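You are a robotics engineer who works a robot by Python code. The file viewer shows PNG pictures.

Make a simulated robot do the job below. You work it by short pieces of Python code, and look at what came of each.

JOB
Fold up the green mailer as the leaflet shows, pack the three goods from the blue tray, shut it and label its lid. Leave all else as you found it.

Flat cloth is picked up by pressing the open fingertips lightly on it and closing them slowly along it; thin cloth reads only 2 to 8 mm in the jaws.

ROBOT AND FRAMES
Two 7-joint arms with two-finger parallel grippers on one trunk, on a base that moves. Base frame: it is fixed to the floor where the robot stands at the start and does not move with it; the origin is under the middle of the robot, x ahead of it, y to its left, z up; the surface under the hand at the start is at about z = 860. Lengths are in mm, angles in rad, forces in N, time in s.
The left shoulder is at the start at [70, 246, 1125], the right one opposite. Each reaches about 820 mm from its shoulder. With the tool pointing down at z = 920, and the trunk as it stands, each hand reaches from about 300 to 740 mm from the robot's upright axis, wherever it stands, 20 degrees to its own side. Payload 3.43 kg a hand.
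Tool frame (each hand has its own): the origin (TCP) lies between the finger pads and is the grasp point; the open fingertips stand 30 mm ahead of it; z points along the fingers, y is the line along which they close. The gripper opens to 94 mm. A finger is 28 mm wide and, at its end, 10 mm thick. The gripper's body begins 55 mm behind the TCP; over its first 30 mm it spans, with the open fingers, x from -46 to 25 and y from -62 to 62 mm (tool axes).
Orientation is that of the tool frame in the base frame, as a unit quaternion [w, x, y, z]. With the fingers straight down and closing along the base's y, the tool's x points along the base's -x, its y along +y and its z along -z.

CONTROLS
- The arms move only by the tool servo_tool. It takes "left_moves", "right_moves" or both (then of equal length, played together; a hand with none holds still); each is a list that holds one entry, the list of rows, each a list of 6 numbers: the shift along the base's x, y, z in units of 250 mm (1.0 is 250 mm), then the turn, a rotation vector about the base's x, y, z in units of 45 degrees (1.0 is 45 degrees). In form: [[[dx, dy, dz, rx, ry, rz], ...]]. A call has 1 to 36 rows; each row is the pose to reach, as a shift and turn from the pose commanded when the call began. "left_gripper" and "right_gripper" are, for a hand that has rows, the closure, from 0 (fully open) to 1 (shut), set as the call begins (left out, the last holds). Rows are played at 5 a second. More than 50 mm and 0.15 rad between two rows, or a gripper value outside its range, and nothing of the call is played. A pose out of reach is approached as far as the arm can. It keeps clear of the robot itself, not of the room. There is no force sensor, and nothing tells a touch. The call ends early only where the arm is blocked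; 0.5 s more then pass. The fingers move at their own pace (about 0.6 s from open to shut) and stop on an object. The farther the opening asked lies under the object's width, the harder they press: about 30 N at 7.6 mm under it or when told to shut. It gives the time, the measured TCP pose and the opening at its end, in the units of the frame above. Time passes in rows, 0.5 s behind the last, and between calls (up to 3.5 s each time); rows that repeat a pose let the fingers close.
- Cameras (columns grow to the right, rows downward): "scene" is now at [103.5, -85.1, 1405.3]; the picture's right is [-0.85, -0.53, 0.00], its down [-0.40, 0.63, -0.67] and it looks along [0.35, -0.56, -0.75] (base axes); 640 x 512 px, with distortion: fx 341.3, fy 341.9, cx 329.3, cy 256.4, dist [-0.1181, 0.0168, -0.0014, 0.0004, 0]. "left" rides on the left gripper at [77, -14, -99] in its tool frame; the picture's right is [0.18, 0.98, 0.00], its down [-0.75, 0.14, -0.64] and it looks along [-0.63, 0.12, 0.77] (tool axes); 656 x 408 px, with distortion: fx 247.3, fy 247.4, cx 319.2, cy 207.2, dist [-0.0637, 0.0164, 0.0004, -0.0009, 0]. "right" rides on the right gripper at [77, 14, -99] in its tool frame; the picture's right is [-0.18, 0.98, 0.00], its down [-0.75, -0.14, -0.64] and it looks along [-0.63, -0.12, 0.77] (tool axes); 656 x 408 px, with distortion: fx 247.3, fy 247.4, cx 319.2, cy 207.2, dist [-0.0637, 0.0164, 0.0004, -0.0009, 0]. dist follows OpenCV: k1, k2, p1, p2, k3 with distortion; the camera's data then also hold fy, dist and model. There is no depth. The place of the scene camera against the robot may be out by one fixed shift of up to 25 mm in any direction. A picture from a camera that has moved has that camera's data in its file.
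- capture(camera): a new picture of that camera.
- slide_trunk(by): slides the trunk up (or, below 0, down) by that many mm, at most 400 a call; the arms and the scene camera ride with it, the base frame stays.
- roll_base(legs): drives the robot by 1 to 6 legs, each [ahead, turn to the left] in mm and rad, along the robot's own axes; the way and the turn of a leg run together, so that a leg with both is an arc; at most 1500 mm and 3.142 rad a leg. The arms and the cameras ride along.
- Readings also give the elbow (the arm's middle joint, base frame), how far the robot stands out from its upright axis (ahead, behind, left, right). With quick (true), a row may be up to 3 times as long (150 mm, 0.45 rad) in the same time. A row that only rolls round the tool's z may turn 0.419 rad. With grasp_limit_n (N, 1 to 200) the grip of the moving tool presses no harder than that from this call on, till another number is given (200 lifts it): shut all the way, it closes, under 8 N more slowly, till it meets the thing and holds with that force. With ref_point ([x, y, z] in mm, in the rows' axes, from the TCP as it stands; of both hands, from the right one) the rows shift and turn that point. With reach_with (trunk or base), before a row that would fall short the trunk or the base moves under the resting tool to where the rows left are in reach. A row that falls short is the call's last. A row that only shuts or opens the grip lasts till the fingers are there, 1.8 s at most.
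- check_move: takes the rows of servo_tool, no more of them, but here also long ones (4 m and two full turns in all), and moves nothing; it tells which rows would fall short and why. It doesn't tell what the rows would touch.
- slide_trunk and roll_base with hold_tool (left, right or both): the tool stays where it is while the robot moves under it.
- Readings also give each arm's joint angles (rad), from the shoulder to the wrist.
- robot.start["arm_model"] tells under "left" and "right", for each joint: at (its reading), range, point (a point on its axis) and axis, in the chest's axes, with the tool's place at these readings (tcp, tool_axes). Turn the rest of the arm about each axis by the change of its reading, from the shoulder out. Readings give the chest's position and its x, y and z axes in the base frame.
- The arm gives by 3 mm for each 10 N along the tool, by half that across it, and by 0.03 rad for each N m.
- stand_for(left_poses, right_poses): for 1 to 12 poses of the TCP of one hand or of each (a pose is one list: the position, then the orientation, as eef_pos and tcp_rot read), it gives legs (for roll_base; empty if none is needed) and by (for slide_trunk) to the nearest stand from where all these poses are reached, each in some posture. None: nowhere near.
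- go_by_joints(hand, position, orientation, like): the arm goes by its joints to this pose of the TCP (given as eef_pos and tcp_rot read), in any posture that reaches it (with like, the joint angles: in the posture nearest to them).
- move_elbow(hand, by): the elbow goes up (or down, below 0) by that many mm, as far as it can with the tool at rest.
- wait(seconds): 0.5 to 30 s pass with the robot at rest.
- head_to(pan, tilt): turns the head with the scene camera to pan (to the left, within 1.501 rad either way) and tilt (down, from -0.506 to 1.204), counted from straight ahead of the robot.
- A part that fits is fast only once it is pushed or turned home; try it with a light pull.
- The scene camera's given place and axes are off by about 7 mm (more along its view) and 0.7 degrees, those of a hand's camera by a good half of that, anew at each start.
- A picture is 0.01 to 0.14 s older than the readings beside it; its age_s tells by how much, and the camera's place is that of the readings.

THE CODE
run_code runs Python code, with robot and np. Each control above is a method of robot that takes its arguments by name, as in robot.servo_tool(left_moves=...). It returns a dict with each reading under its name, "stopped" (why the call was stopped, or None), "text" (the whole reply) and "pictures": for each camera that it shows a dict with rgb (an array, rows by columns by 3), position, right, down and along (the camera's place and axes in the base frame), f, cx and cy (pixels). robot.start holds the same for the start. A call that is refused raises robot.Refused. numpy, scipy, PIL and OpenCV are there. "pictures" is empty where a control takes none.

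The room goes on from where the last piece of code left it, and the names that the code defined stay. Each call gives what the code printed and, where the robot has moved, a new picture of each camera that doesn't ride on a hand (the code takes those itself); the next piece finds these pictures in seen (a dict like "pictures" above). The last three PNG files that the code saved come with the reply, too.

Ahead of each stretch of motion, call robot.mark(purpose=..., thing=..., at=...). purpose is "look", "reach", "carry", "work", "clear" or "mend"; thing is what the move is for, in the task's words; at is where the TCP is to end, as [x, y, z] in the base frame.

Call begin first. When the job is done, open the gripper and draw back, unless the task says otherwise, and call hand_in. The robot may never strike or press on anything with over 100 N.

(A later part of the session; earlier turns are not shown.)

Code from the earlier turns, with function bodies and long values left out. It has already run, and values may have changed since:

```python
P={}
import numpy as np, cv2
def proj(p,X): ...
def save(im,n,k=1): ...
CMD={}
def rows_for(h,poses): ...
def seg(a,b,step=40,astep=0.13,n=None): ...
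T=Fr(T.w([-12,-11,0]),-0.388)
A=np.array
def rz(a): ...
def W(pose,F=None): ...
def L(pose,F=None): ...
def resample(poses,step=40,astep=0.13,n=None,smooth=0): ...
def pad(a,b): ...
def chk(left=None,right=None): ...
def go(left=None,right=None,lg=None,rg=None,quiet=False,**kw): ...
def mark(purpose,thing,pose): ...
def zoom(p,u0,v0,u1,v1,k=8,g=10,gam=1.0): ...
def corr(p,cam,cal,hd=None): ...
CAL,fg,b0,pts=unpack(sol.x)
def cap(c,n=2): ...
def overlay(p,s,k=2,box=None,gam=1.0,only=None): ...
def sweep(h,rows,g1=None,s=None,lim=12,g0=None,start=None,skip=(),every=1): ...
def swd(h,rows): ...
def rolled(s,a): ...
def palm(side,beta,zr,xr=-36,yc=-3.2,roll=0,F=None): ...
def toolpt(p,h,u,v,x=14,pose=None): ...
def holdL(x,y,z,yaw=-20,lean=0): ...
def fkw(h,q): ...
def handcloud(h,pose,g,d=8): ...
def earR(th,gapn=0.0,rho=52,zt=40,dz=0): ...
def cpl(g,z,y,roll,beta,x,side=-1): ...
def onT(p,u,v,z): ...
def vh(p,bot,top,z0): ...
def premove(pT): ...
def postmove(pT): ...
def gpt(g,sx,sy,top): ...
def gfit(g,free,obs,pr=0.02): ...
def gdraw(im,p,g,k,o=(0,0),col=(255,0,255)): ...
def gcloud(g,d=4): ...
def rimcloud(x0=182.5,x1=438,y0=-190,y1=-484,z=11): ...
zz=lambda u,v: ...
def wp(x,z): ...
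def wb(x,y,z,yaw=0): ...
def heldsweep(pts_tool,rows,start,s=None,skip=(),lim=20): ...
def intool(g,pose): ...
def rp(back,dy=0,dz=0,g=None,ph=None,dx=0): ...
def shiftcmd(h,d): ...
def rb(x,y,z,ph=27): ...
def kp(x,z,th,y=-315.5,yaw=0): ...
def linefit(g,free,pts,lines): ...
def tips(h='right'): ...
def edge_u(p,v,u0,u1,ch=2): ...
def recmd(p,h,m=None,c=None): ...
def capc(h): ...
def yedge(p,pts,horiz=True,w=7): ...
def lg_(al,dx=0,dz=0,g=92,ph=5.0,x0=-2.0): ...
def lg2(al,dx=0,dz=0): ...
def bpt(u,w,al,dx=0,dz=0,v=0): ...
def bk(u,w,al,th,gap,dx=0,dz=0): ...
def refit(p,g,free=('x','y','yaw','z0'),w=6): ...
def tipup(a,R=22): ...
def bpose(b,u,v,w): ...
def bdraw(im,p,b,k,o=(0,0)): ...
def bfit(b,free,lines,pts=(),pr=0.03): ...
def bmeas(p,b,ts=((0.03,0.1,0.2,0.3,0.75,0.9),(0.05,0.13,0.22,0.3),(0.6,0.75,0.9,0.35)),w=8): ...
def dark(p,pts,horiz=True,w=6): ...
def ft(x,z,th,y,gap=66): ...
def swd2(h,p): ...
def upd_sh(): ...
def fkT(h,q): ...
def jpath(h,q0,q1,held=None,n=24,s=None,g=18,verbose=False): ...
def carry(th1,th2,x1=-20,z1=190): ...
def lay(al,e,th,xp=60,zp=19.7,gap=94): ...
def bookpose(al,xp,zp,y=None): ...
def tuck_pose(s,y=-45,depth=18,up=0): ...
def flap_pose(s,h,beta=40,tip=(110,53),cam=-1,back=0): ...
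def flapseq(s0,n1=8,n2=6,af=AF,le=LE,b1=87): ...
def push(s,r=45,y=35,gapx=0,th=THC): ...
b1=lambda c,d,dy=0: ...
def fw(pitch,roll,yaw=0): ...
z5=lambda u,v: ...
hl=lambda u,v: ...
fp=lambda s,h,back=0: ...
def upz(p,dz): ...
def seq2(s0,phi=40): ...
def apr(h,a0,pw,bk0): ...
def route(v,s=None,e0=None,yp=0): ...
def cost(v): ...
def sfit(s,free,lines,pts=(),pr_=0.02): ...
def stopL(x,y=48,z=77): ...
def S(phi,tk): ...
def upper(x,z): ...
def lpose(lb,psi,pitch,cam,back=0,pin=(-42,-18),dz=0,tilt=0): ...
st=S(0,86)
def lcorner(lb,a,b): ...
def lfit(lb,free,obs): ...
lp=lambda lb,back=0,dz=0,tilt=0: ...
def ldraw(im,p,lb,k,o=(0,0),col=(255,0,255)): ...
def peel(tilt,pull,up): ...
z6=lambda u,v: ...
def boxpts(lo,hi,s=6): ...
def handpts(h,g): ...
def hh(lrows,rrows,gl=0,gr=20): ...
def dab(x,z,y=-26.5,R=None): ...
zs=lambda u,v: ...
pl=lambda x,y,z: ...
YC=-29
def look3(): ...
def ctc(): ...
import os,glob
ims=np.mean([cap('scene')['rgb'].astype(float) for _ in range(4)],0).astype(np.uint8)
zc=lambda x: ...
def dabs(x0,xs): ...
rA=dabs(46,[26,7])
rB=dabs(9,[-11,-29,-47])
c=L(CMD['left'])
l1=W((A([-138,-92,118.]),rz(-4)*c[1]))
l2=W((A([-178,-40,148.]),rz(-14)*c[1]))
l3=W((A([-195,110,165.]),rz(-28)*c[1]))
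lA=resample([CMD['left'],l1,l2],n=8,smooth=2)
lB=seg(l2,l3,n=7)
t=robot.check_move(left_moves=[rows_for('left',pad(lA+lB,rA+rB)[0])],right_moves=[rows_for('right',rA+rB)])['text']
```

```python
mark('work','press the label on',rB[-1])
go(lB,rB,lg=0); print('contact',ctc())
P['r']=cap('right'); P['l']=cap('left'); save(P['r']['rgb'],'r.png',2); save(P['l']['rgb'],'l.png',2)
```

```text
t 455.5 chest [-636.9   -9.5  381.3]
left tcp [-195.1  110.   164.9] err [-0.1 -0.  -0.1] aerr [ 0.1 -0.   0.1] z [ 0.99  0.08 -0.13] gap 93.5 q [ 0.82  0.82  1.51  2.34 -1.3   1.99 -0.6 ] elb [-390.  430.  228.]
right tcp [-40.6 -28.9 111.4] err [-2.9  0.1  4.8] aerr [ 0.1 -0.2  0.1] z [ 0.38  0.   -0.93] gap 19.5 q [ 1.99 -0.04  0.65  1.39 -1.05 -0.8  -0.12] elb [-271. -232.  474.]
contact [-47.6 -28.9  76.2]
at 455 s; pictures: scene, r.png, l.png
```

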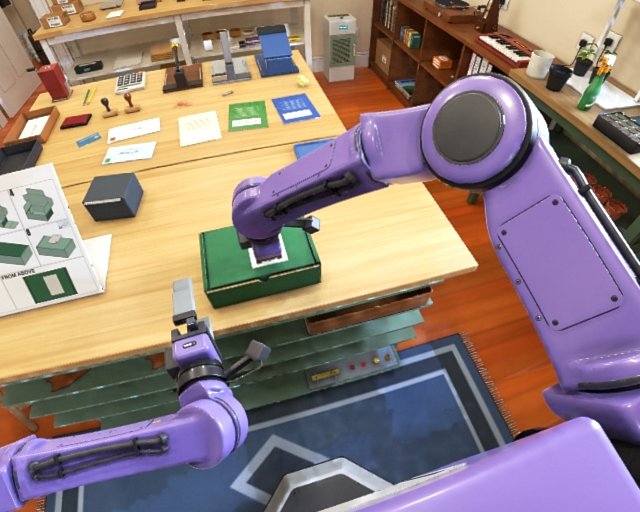

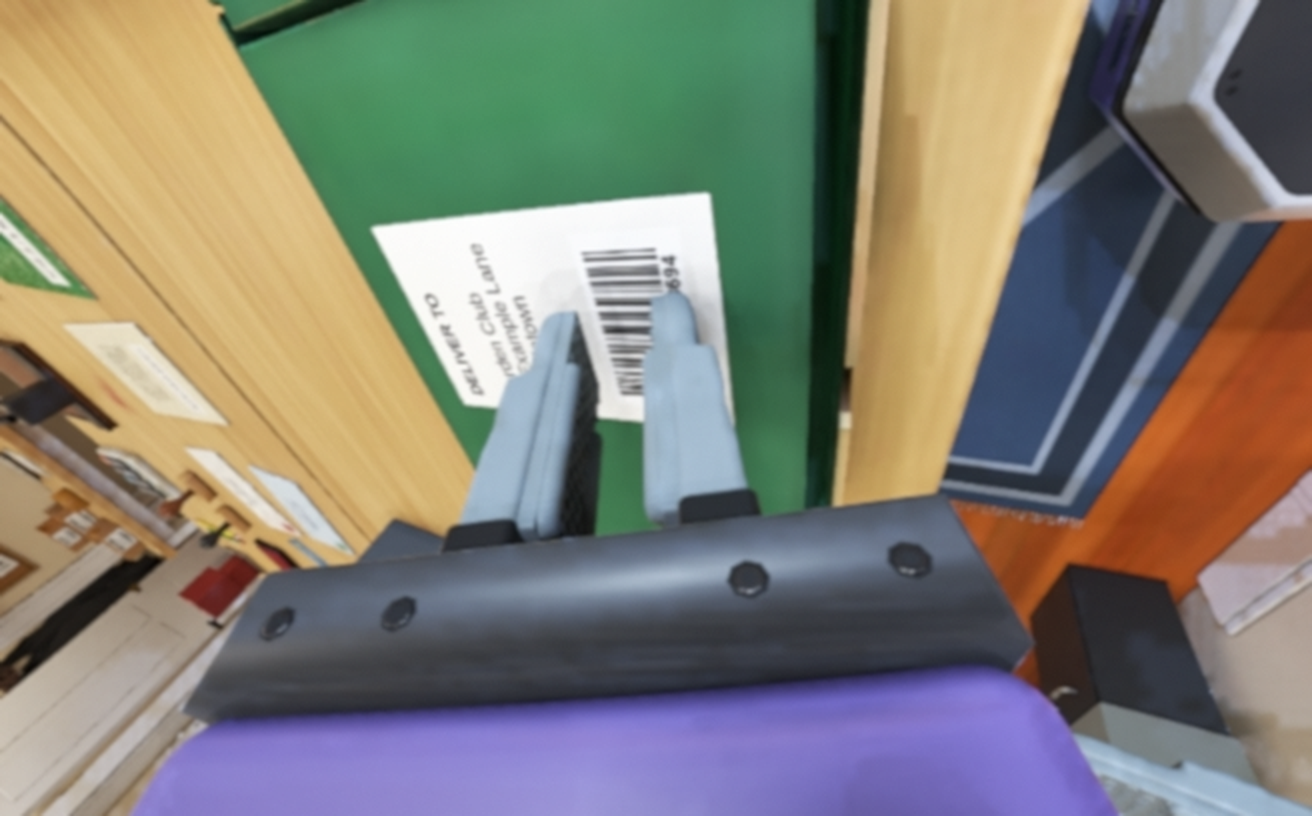

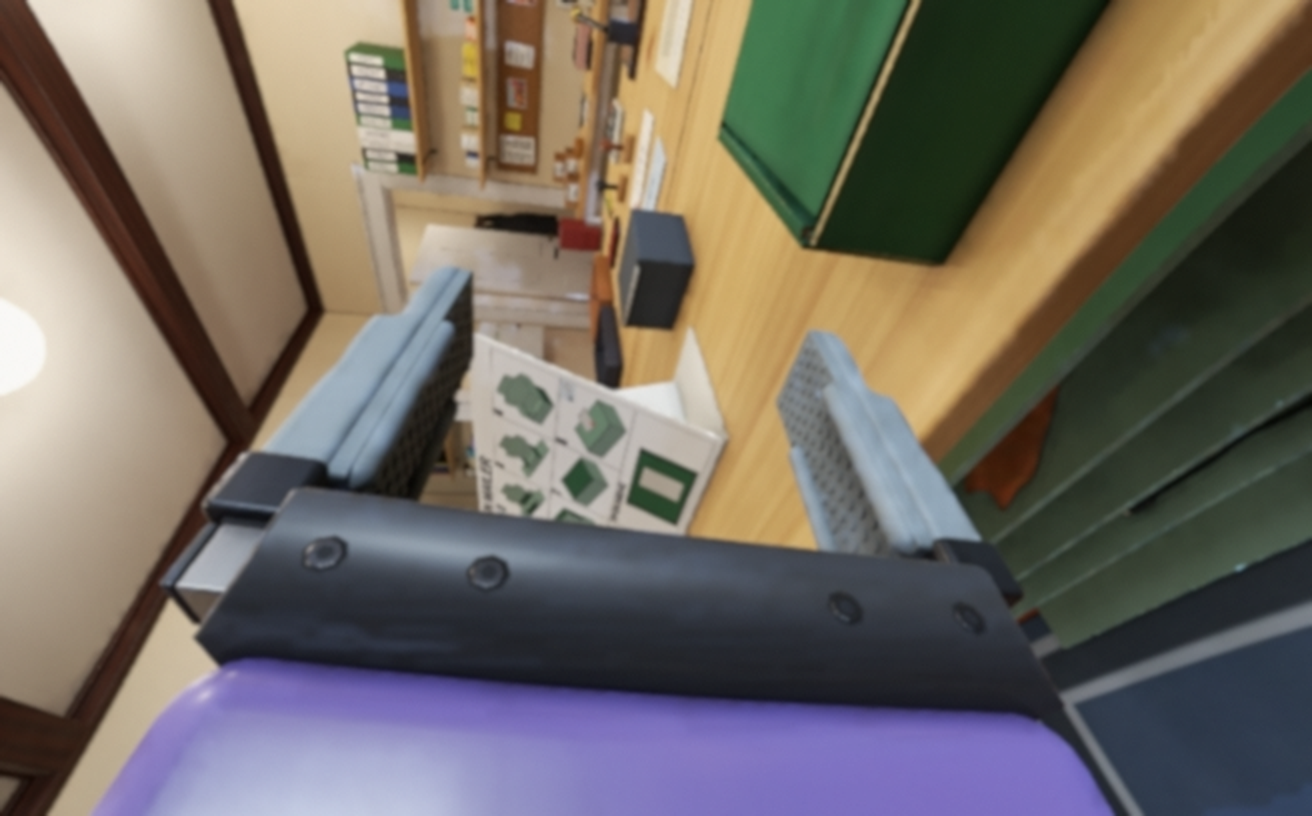

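```python
c=L(CMD['right'])
r1=W((c[0]+[-8,-5,45],c[1])); r2=W((A([-75,-130,215.]),c[1])); r3=W((A([-130,-290,235.]),c[1]))
rA=seg(CMD['right'],r1,n=2); rB=resample([r1,r2,r3],step=42,smooth=2)
print(swd('right',rA+rB)); sweep('right',rB,g1=94,start=r1); hh(None,rA+rB,94,94)
t=robot.check_move(right_moves=[rows_for('right',rA+rB)])['text']; print(t)
if 'every row' in t:
    mark('clear','mailer',r3)
    go(None,rA,quiet=True); P['r0']=cap('right')
    go(None,rB,rg=0)
    P['r']=cap('right'); P['l']=cap('left'); P['s']=cap('scene')
    save(P['r0']['rgb'],'l.png',2); save(P['r']['rgb'],'r.png',2)
    ims=np.mean([cap('scene')['rgb'].astype(float) for _ in range(4)],0).astype(np.uint8)
    save(zoom(dict(rgb=ims),185,195,335,320,k=8,g=0,gam=0.85),'s.png')
```

```text
[513, 506, 481, 459, 437, 416, 398, 383, 371]
right 7 rows: clear
hand-hand [87, 88, 119, 131, 147, 169, 195, 226, 260]
every row is in reach
t 459.6 chest [-636.2   -8.9  382.3]
left tcp [-193.2  111.3  163.8] err [ 1.8  1.3 -1.2] aerr [ 0.1 -0.   0.1] z [ 0.99  0.08 -0.13] gap 93.5 q [ 0.82  0.82  1.51  2.34 -1.3   1.99 -0.6 ] elb [-389.  429.  227.]
right tcp [-131.2 -286.6  238.1] err [-1.2  3.4  3.1] aerr [ 0.1 -0.  -0. ] z [ 0.37  0.   -0.93] gap 93.3 q [ 2.69  0.79  0.33  2.09 -1.11 -0.92 -0.45] elb [-430. -457.  554.]
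at 460 s; pictures: scene, l.png, r.png, s.png
```

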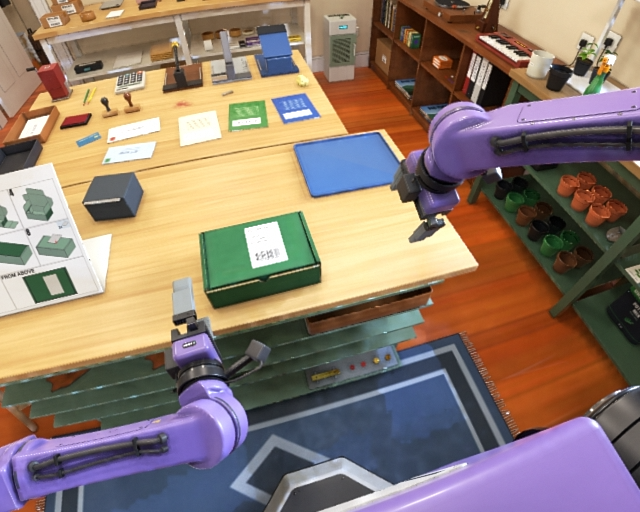

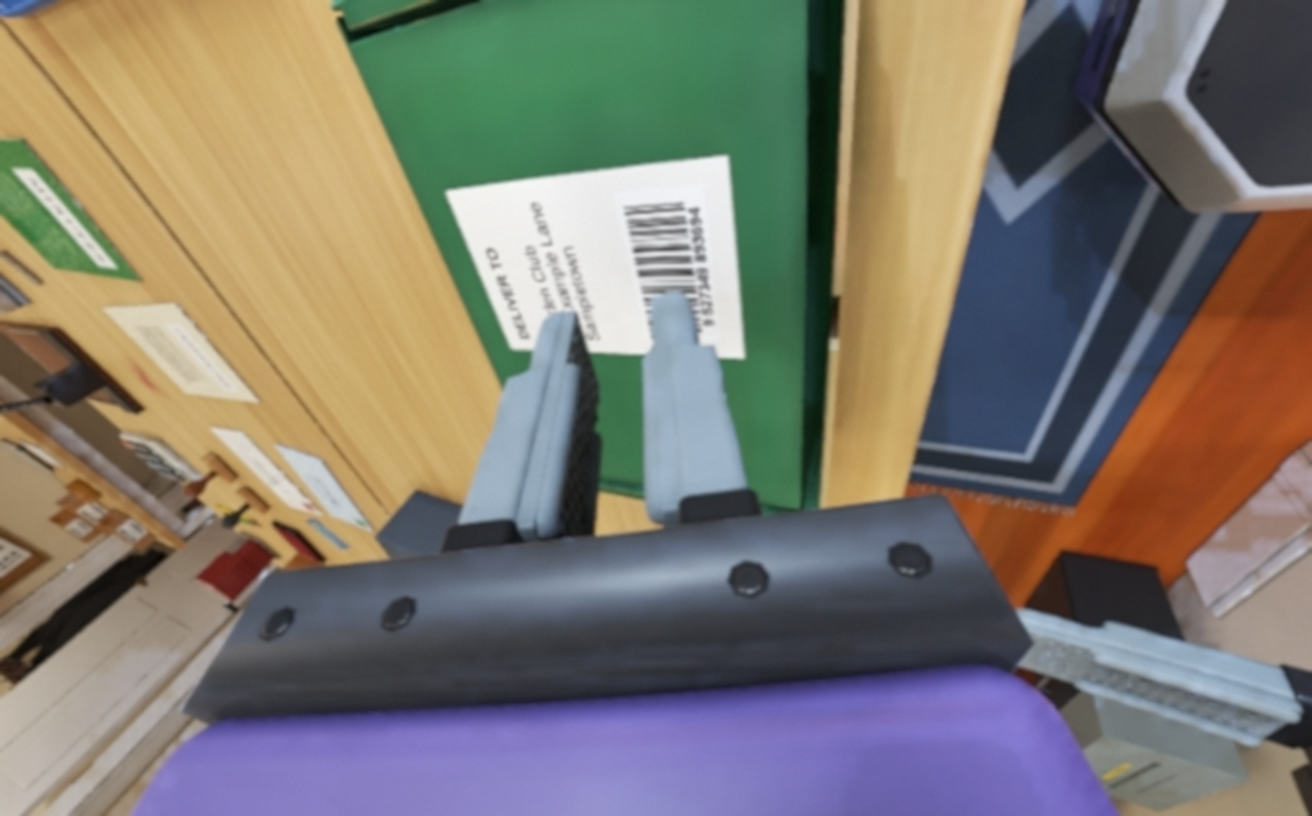

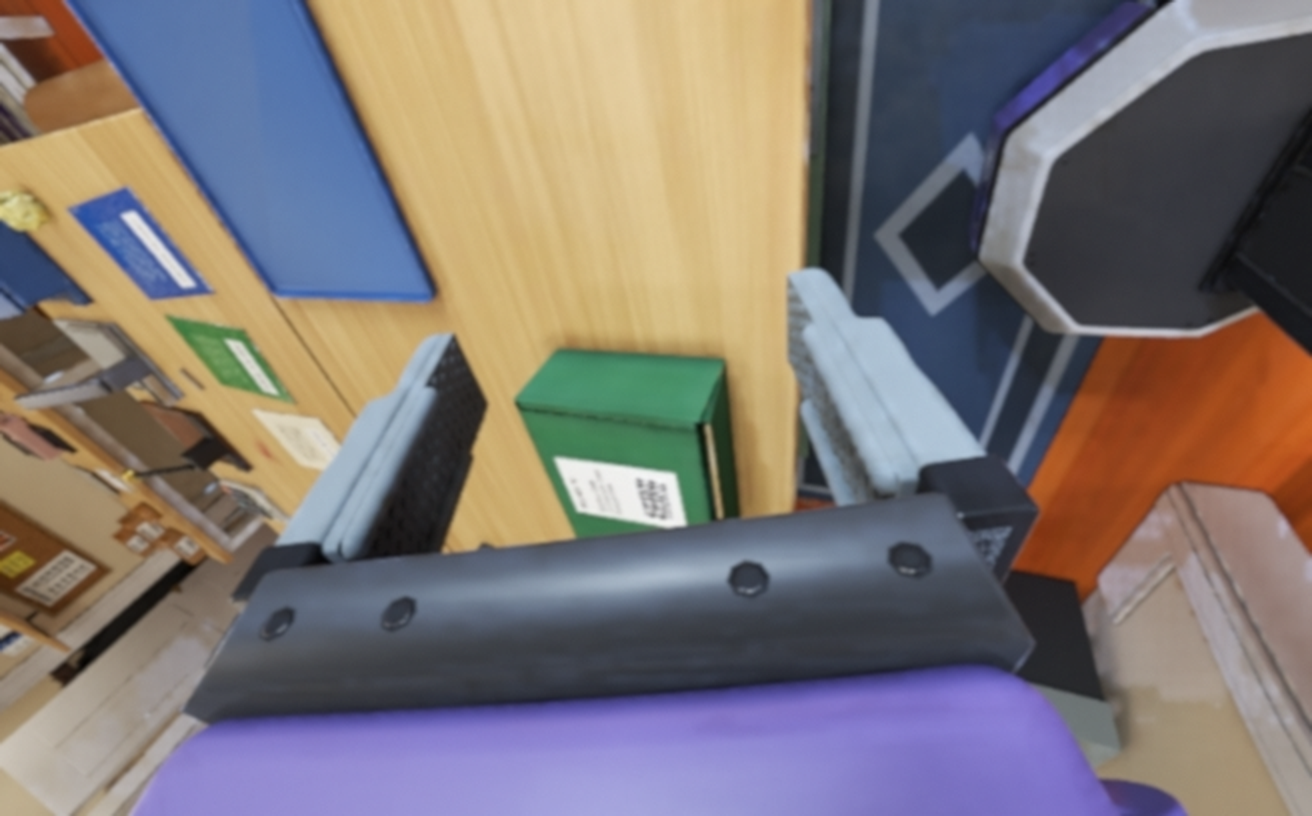

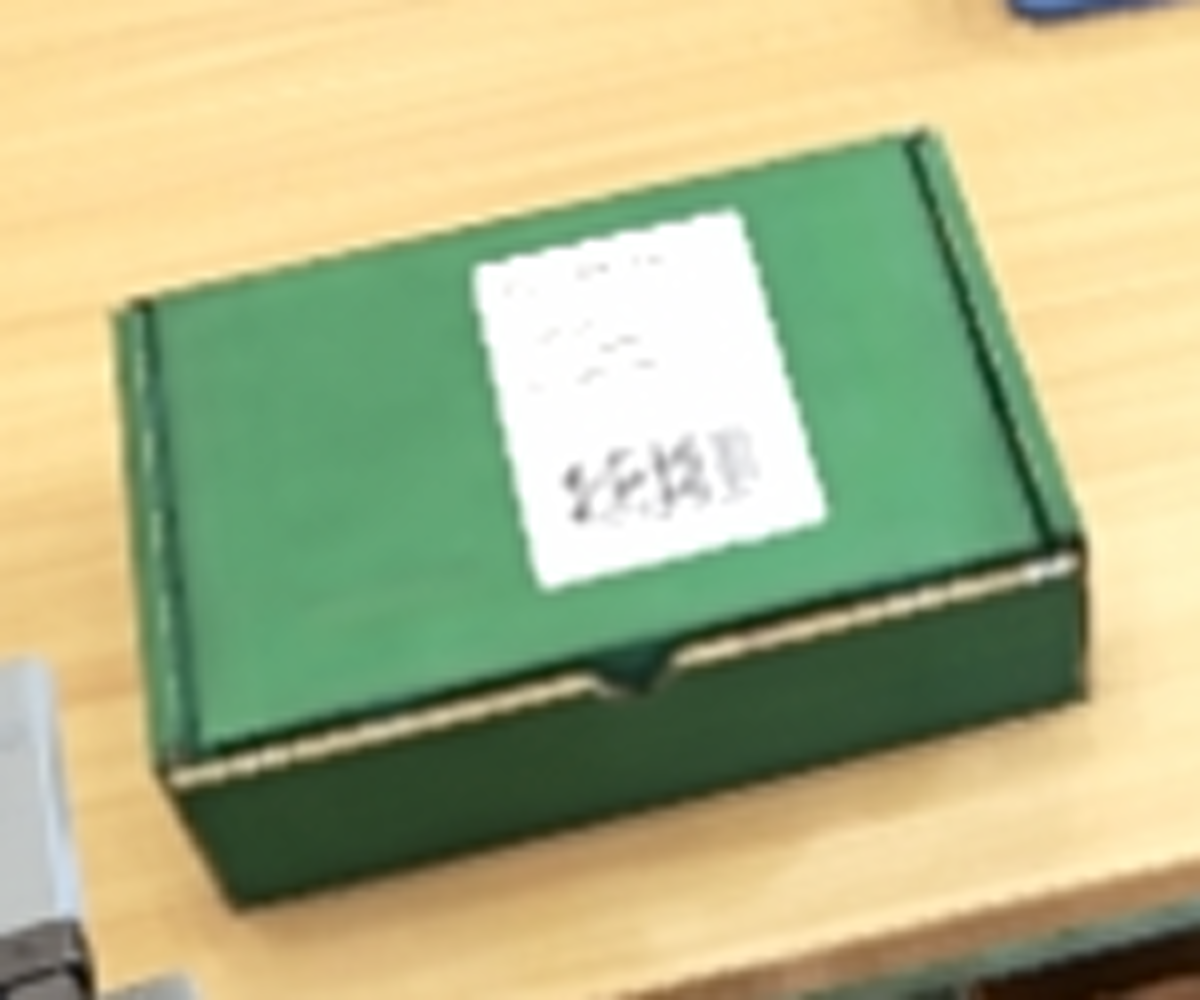

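```python
def rel(box,lab):
    H=cv2.getPerspectiveTransform(np.float32(box),np.float32([[-122,83],[122,83],[122,-83],[-122,-83]]))
    q=cv2.perspectiveTransform(np.float32([lab]),H)[0]; d=(q[0]+q[1]-q[2]-q[3])/2
    print(q.round(0).tolist(),'centre',q.mean(0).round(1),'turn',np.degrees(np.arctan2(-d[0],d[1])).round(1))
rel([(252,577),(724,458),(857,752),(396,861)],[(470,570),(620,534),(714,744),(572,776)])
rel([(112,312),(935,128),(1082,540),(157,765)],[(472,268),(738,207),(830,518),(543,592)])
a=np.mean([cap('scene')['rgb'].astype(float) for _ in range(3)],0)
robot.wait(seconds=5)
pn=cap('scene'); b=np.mean([cap('scene')['rgb'].astype(float) for _ in range(3)],0)
print('change on box',np.abs(a-b)[205:310,195:325].mean().round(2),np.abs(a-b)[205:310,195:325].max().round(1))
def top(p,z=0):
    xs=np.arange(900,-300,-1.5); ys=np.arange(800,-700,-1.5)
    X=np.stack([*np.meshgrid(xs,ys,indexing='ij'),np.full((len(xs),len(ys)),z)],-1)
    uv=proj(p,T.w(X.reshape(-1,3))).reshape(len(xs),len(ys),2); uv=np.nan_to_num(uv,nan=-10).astype(np.float32)
    return cv2.remap(p['rgb'],uv[...,0],uv[...,1],cv2.INTER_LINEAR)
p0=robot.start['pictures']['scene']
save(np.hstack([p0['rgb'],P['scene']['rgb']]),'l.png')
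save(top(corr(p0,'scene',CAL,hd=0)),'r.png'); save(top(pn),'s.png')
```

```text
[[-19.0, 59.0], [59.0, 58.0], [57.0, -61.0], [-18.0, -60.0]] centre [19.8 -0.9] turn -0.2
[[-20.0, 68.0], [59.0, 69.0], [60.0, -55.0], [-18.0, -57.0]] centre [20.2  6.1] turn 0.4
change on box 1.19 51.7
at 465 s; pictures: scene, l.png, r.png, s.png
```

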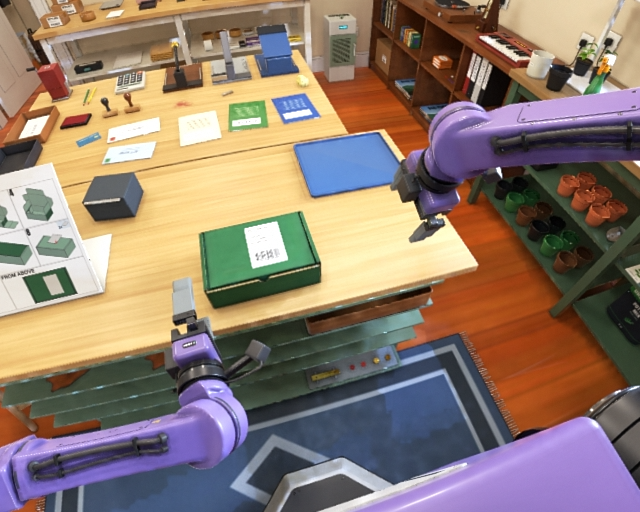

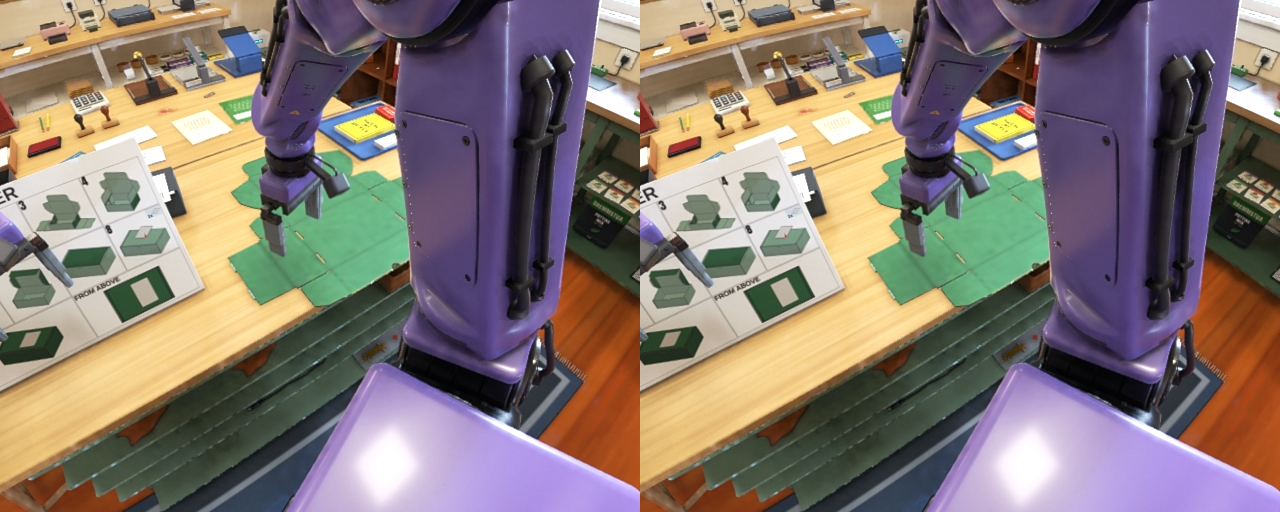

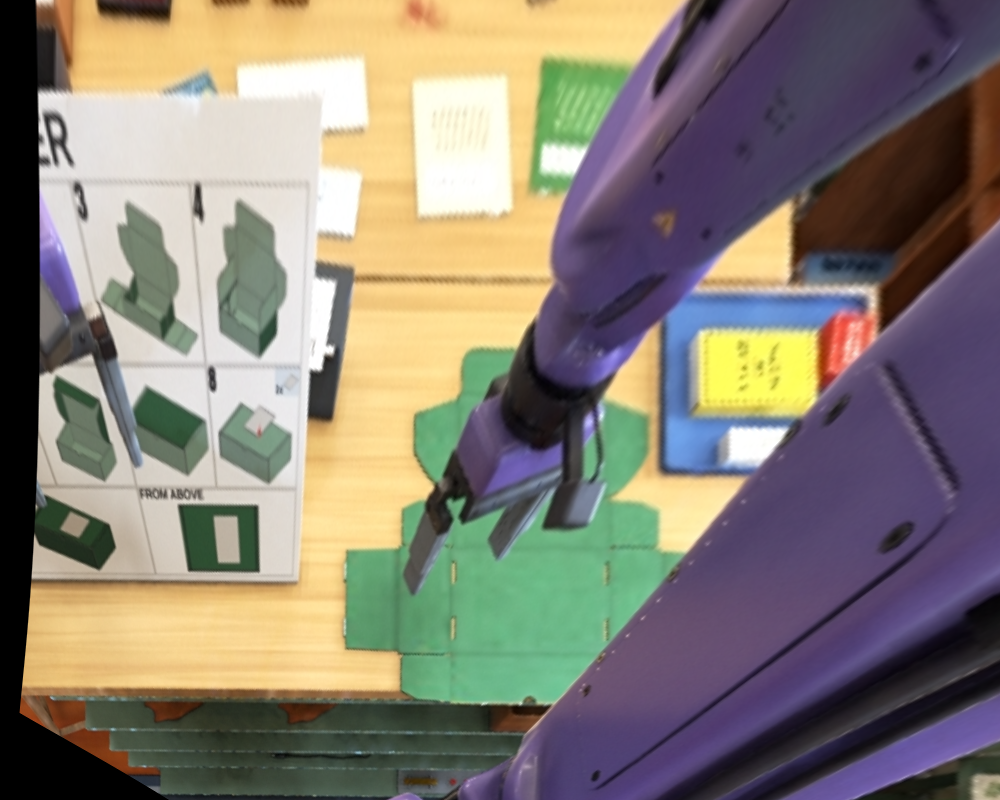

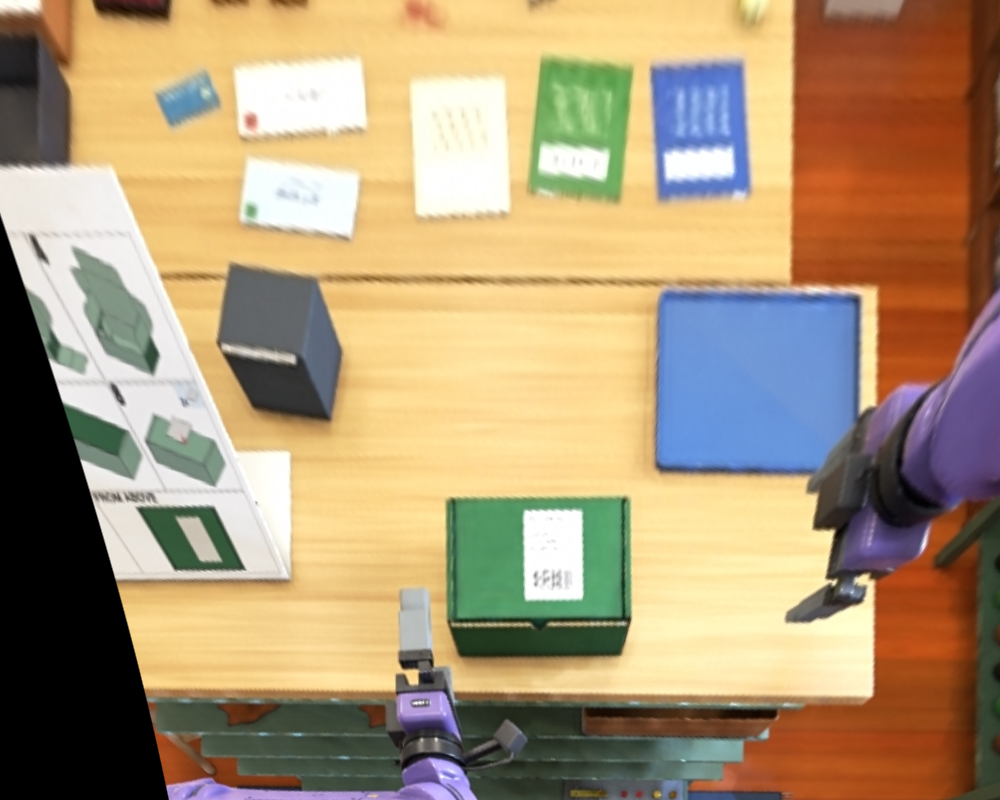

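```python
k=lambda im: cv2.resize(im[200:315,190:330].astype(np.uint8),None,fx=4,fy=4,interpolation=cv2.INTER_CUBIC)
save(np.hstack([k(a),k(b),k(np.clip(np.abs(a-b)*5,0,255))]),'s.png')
pl_=cap('left'); save(overlay(pl_,st,4,box=(340,0,600,160),only=['lid'],gam=0.7),'l.png')
```

```text
at 465 s; pictures: s.png, l.png
```

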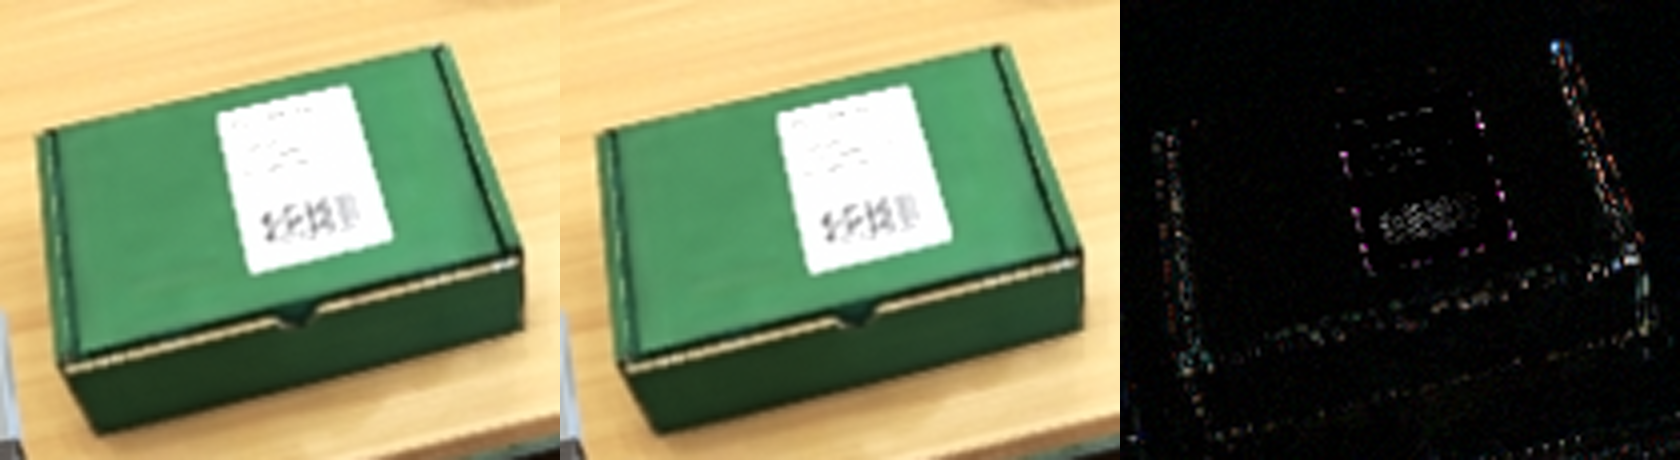

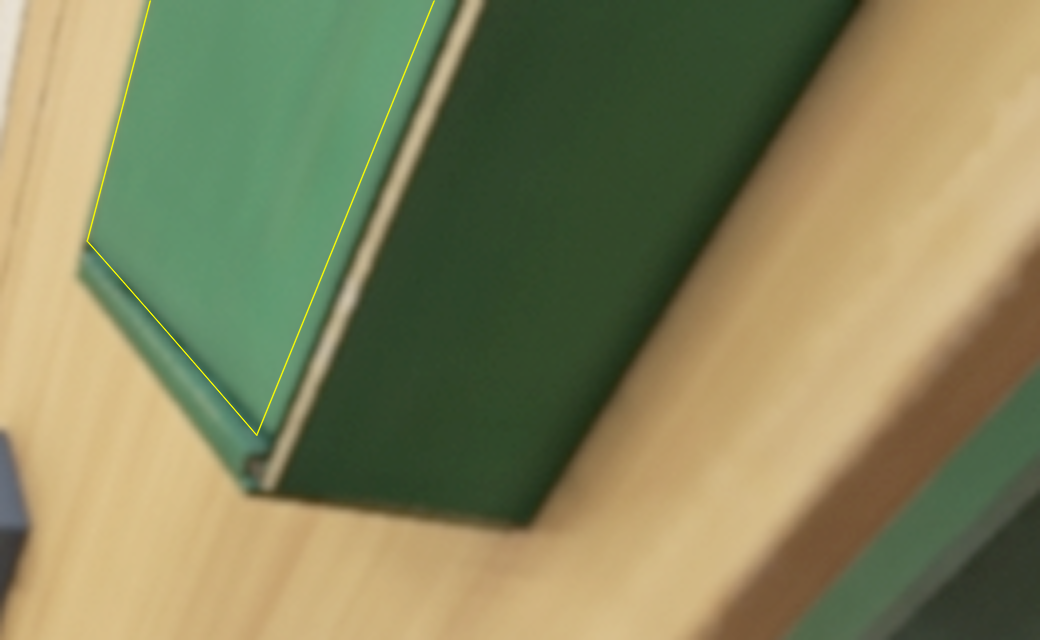

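Request:
hand_in()

```text
Handed in.
```

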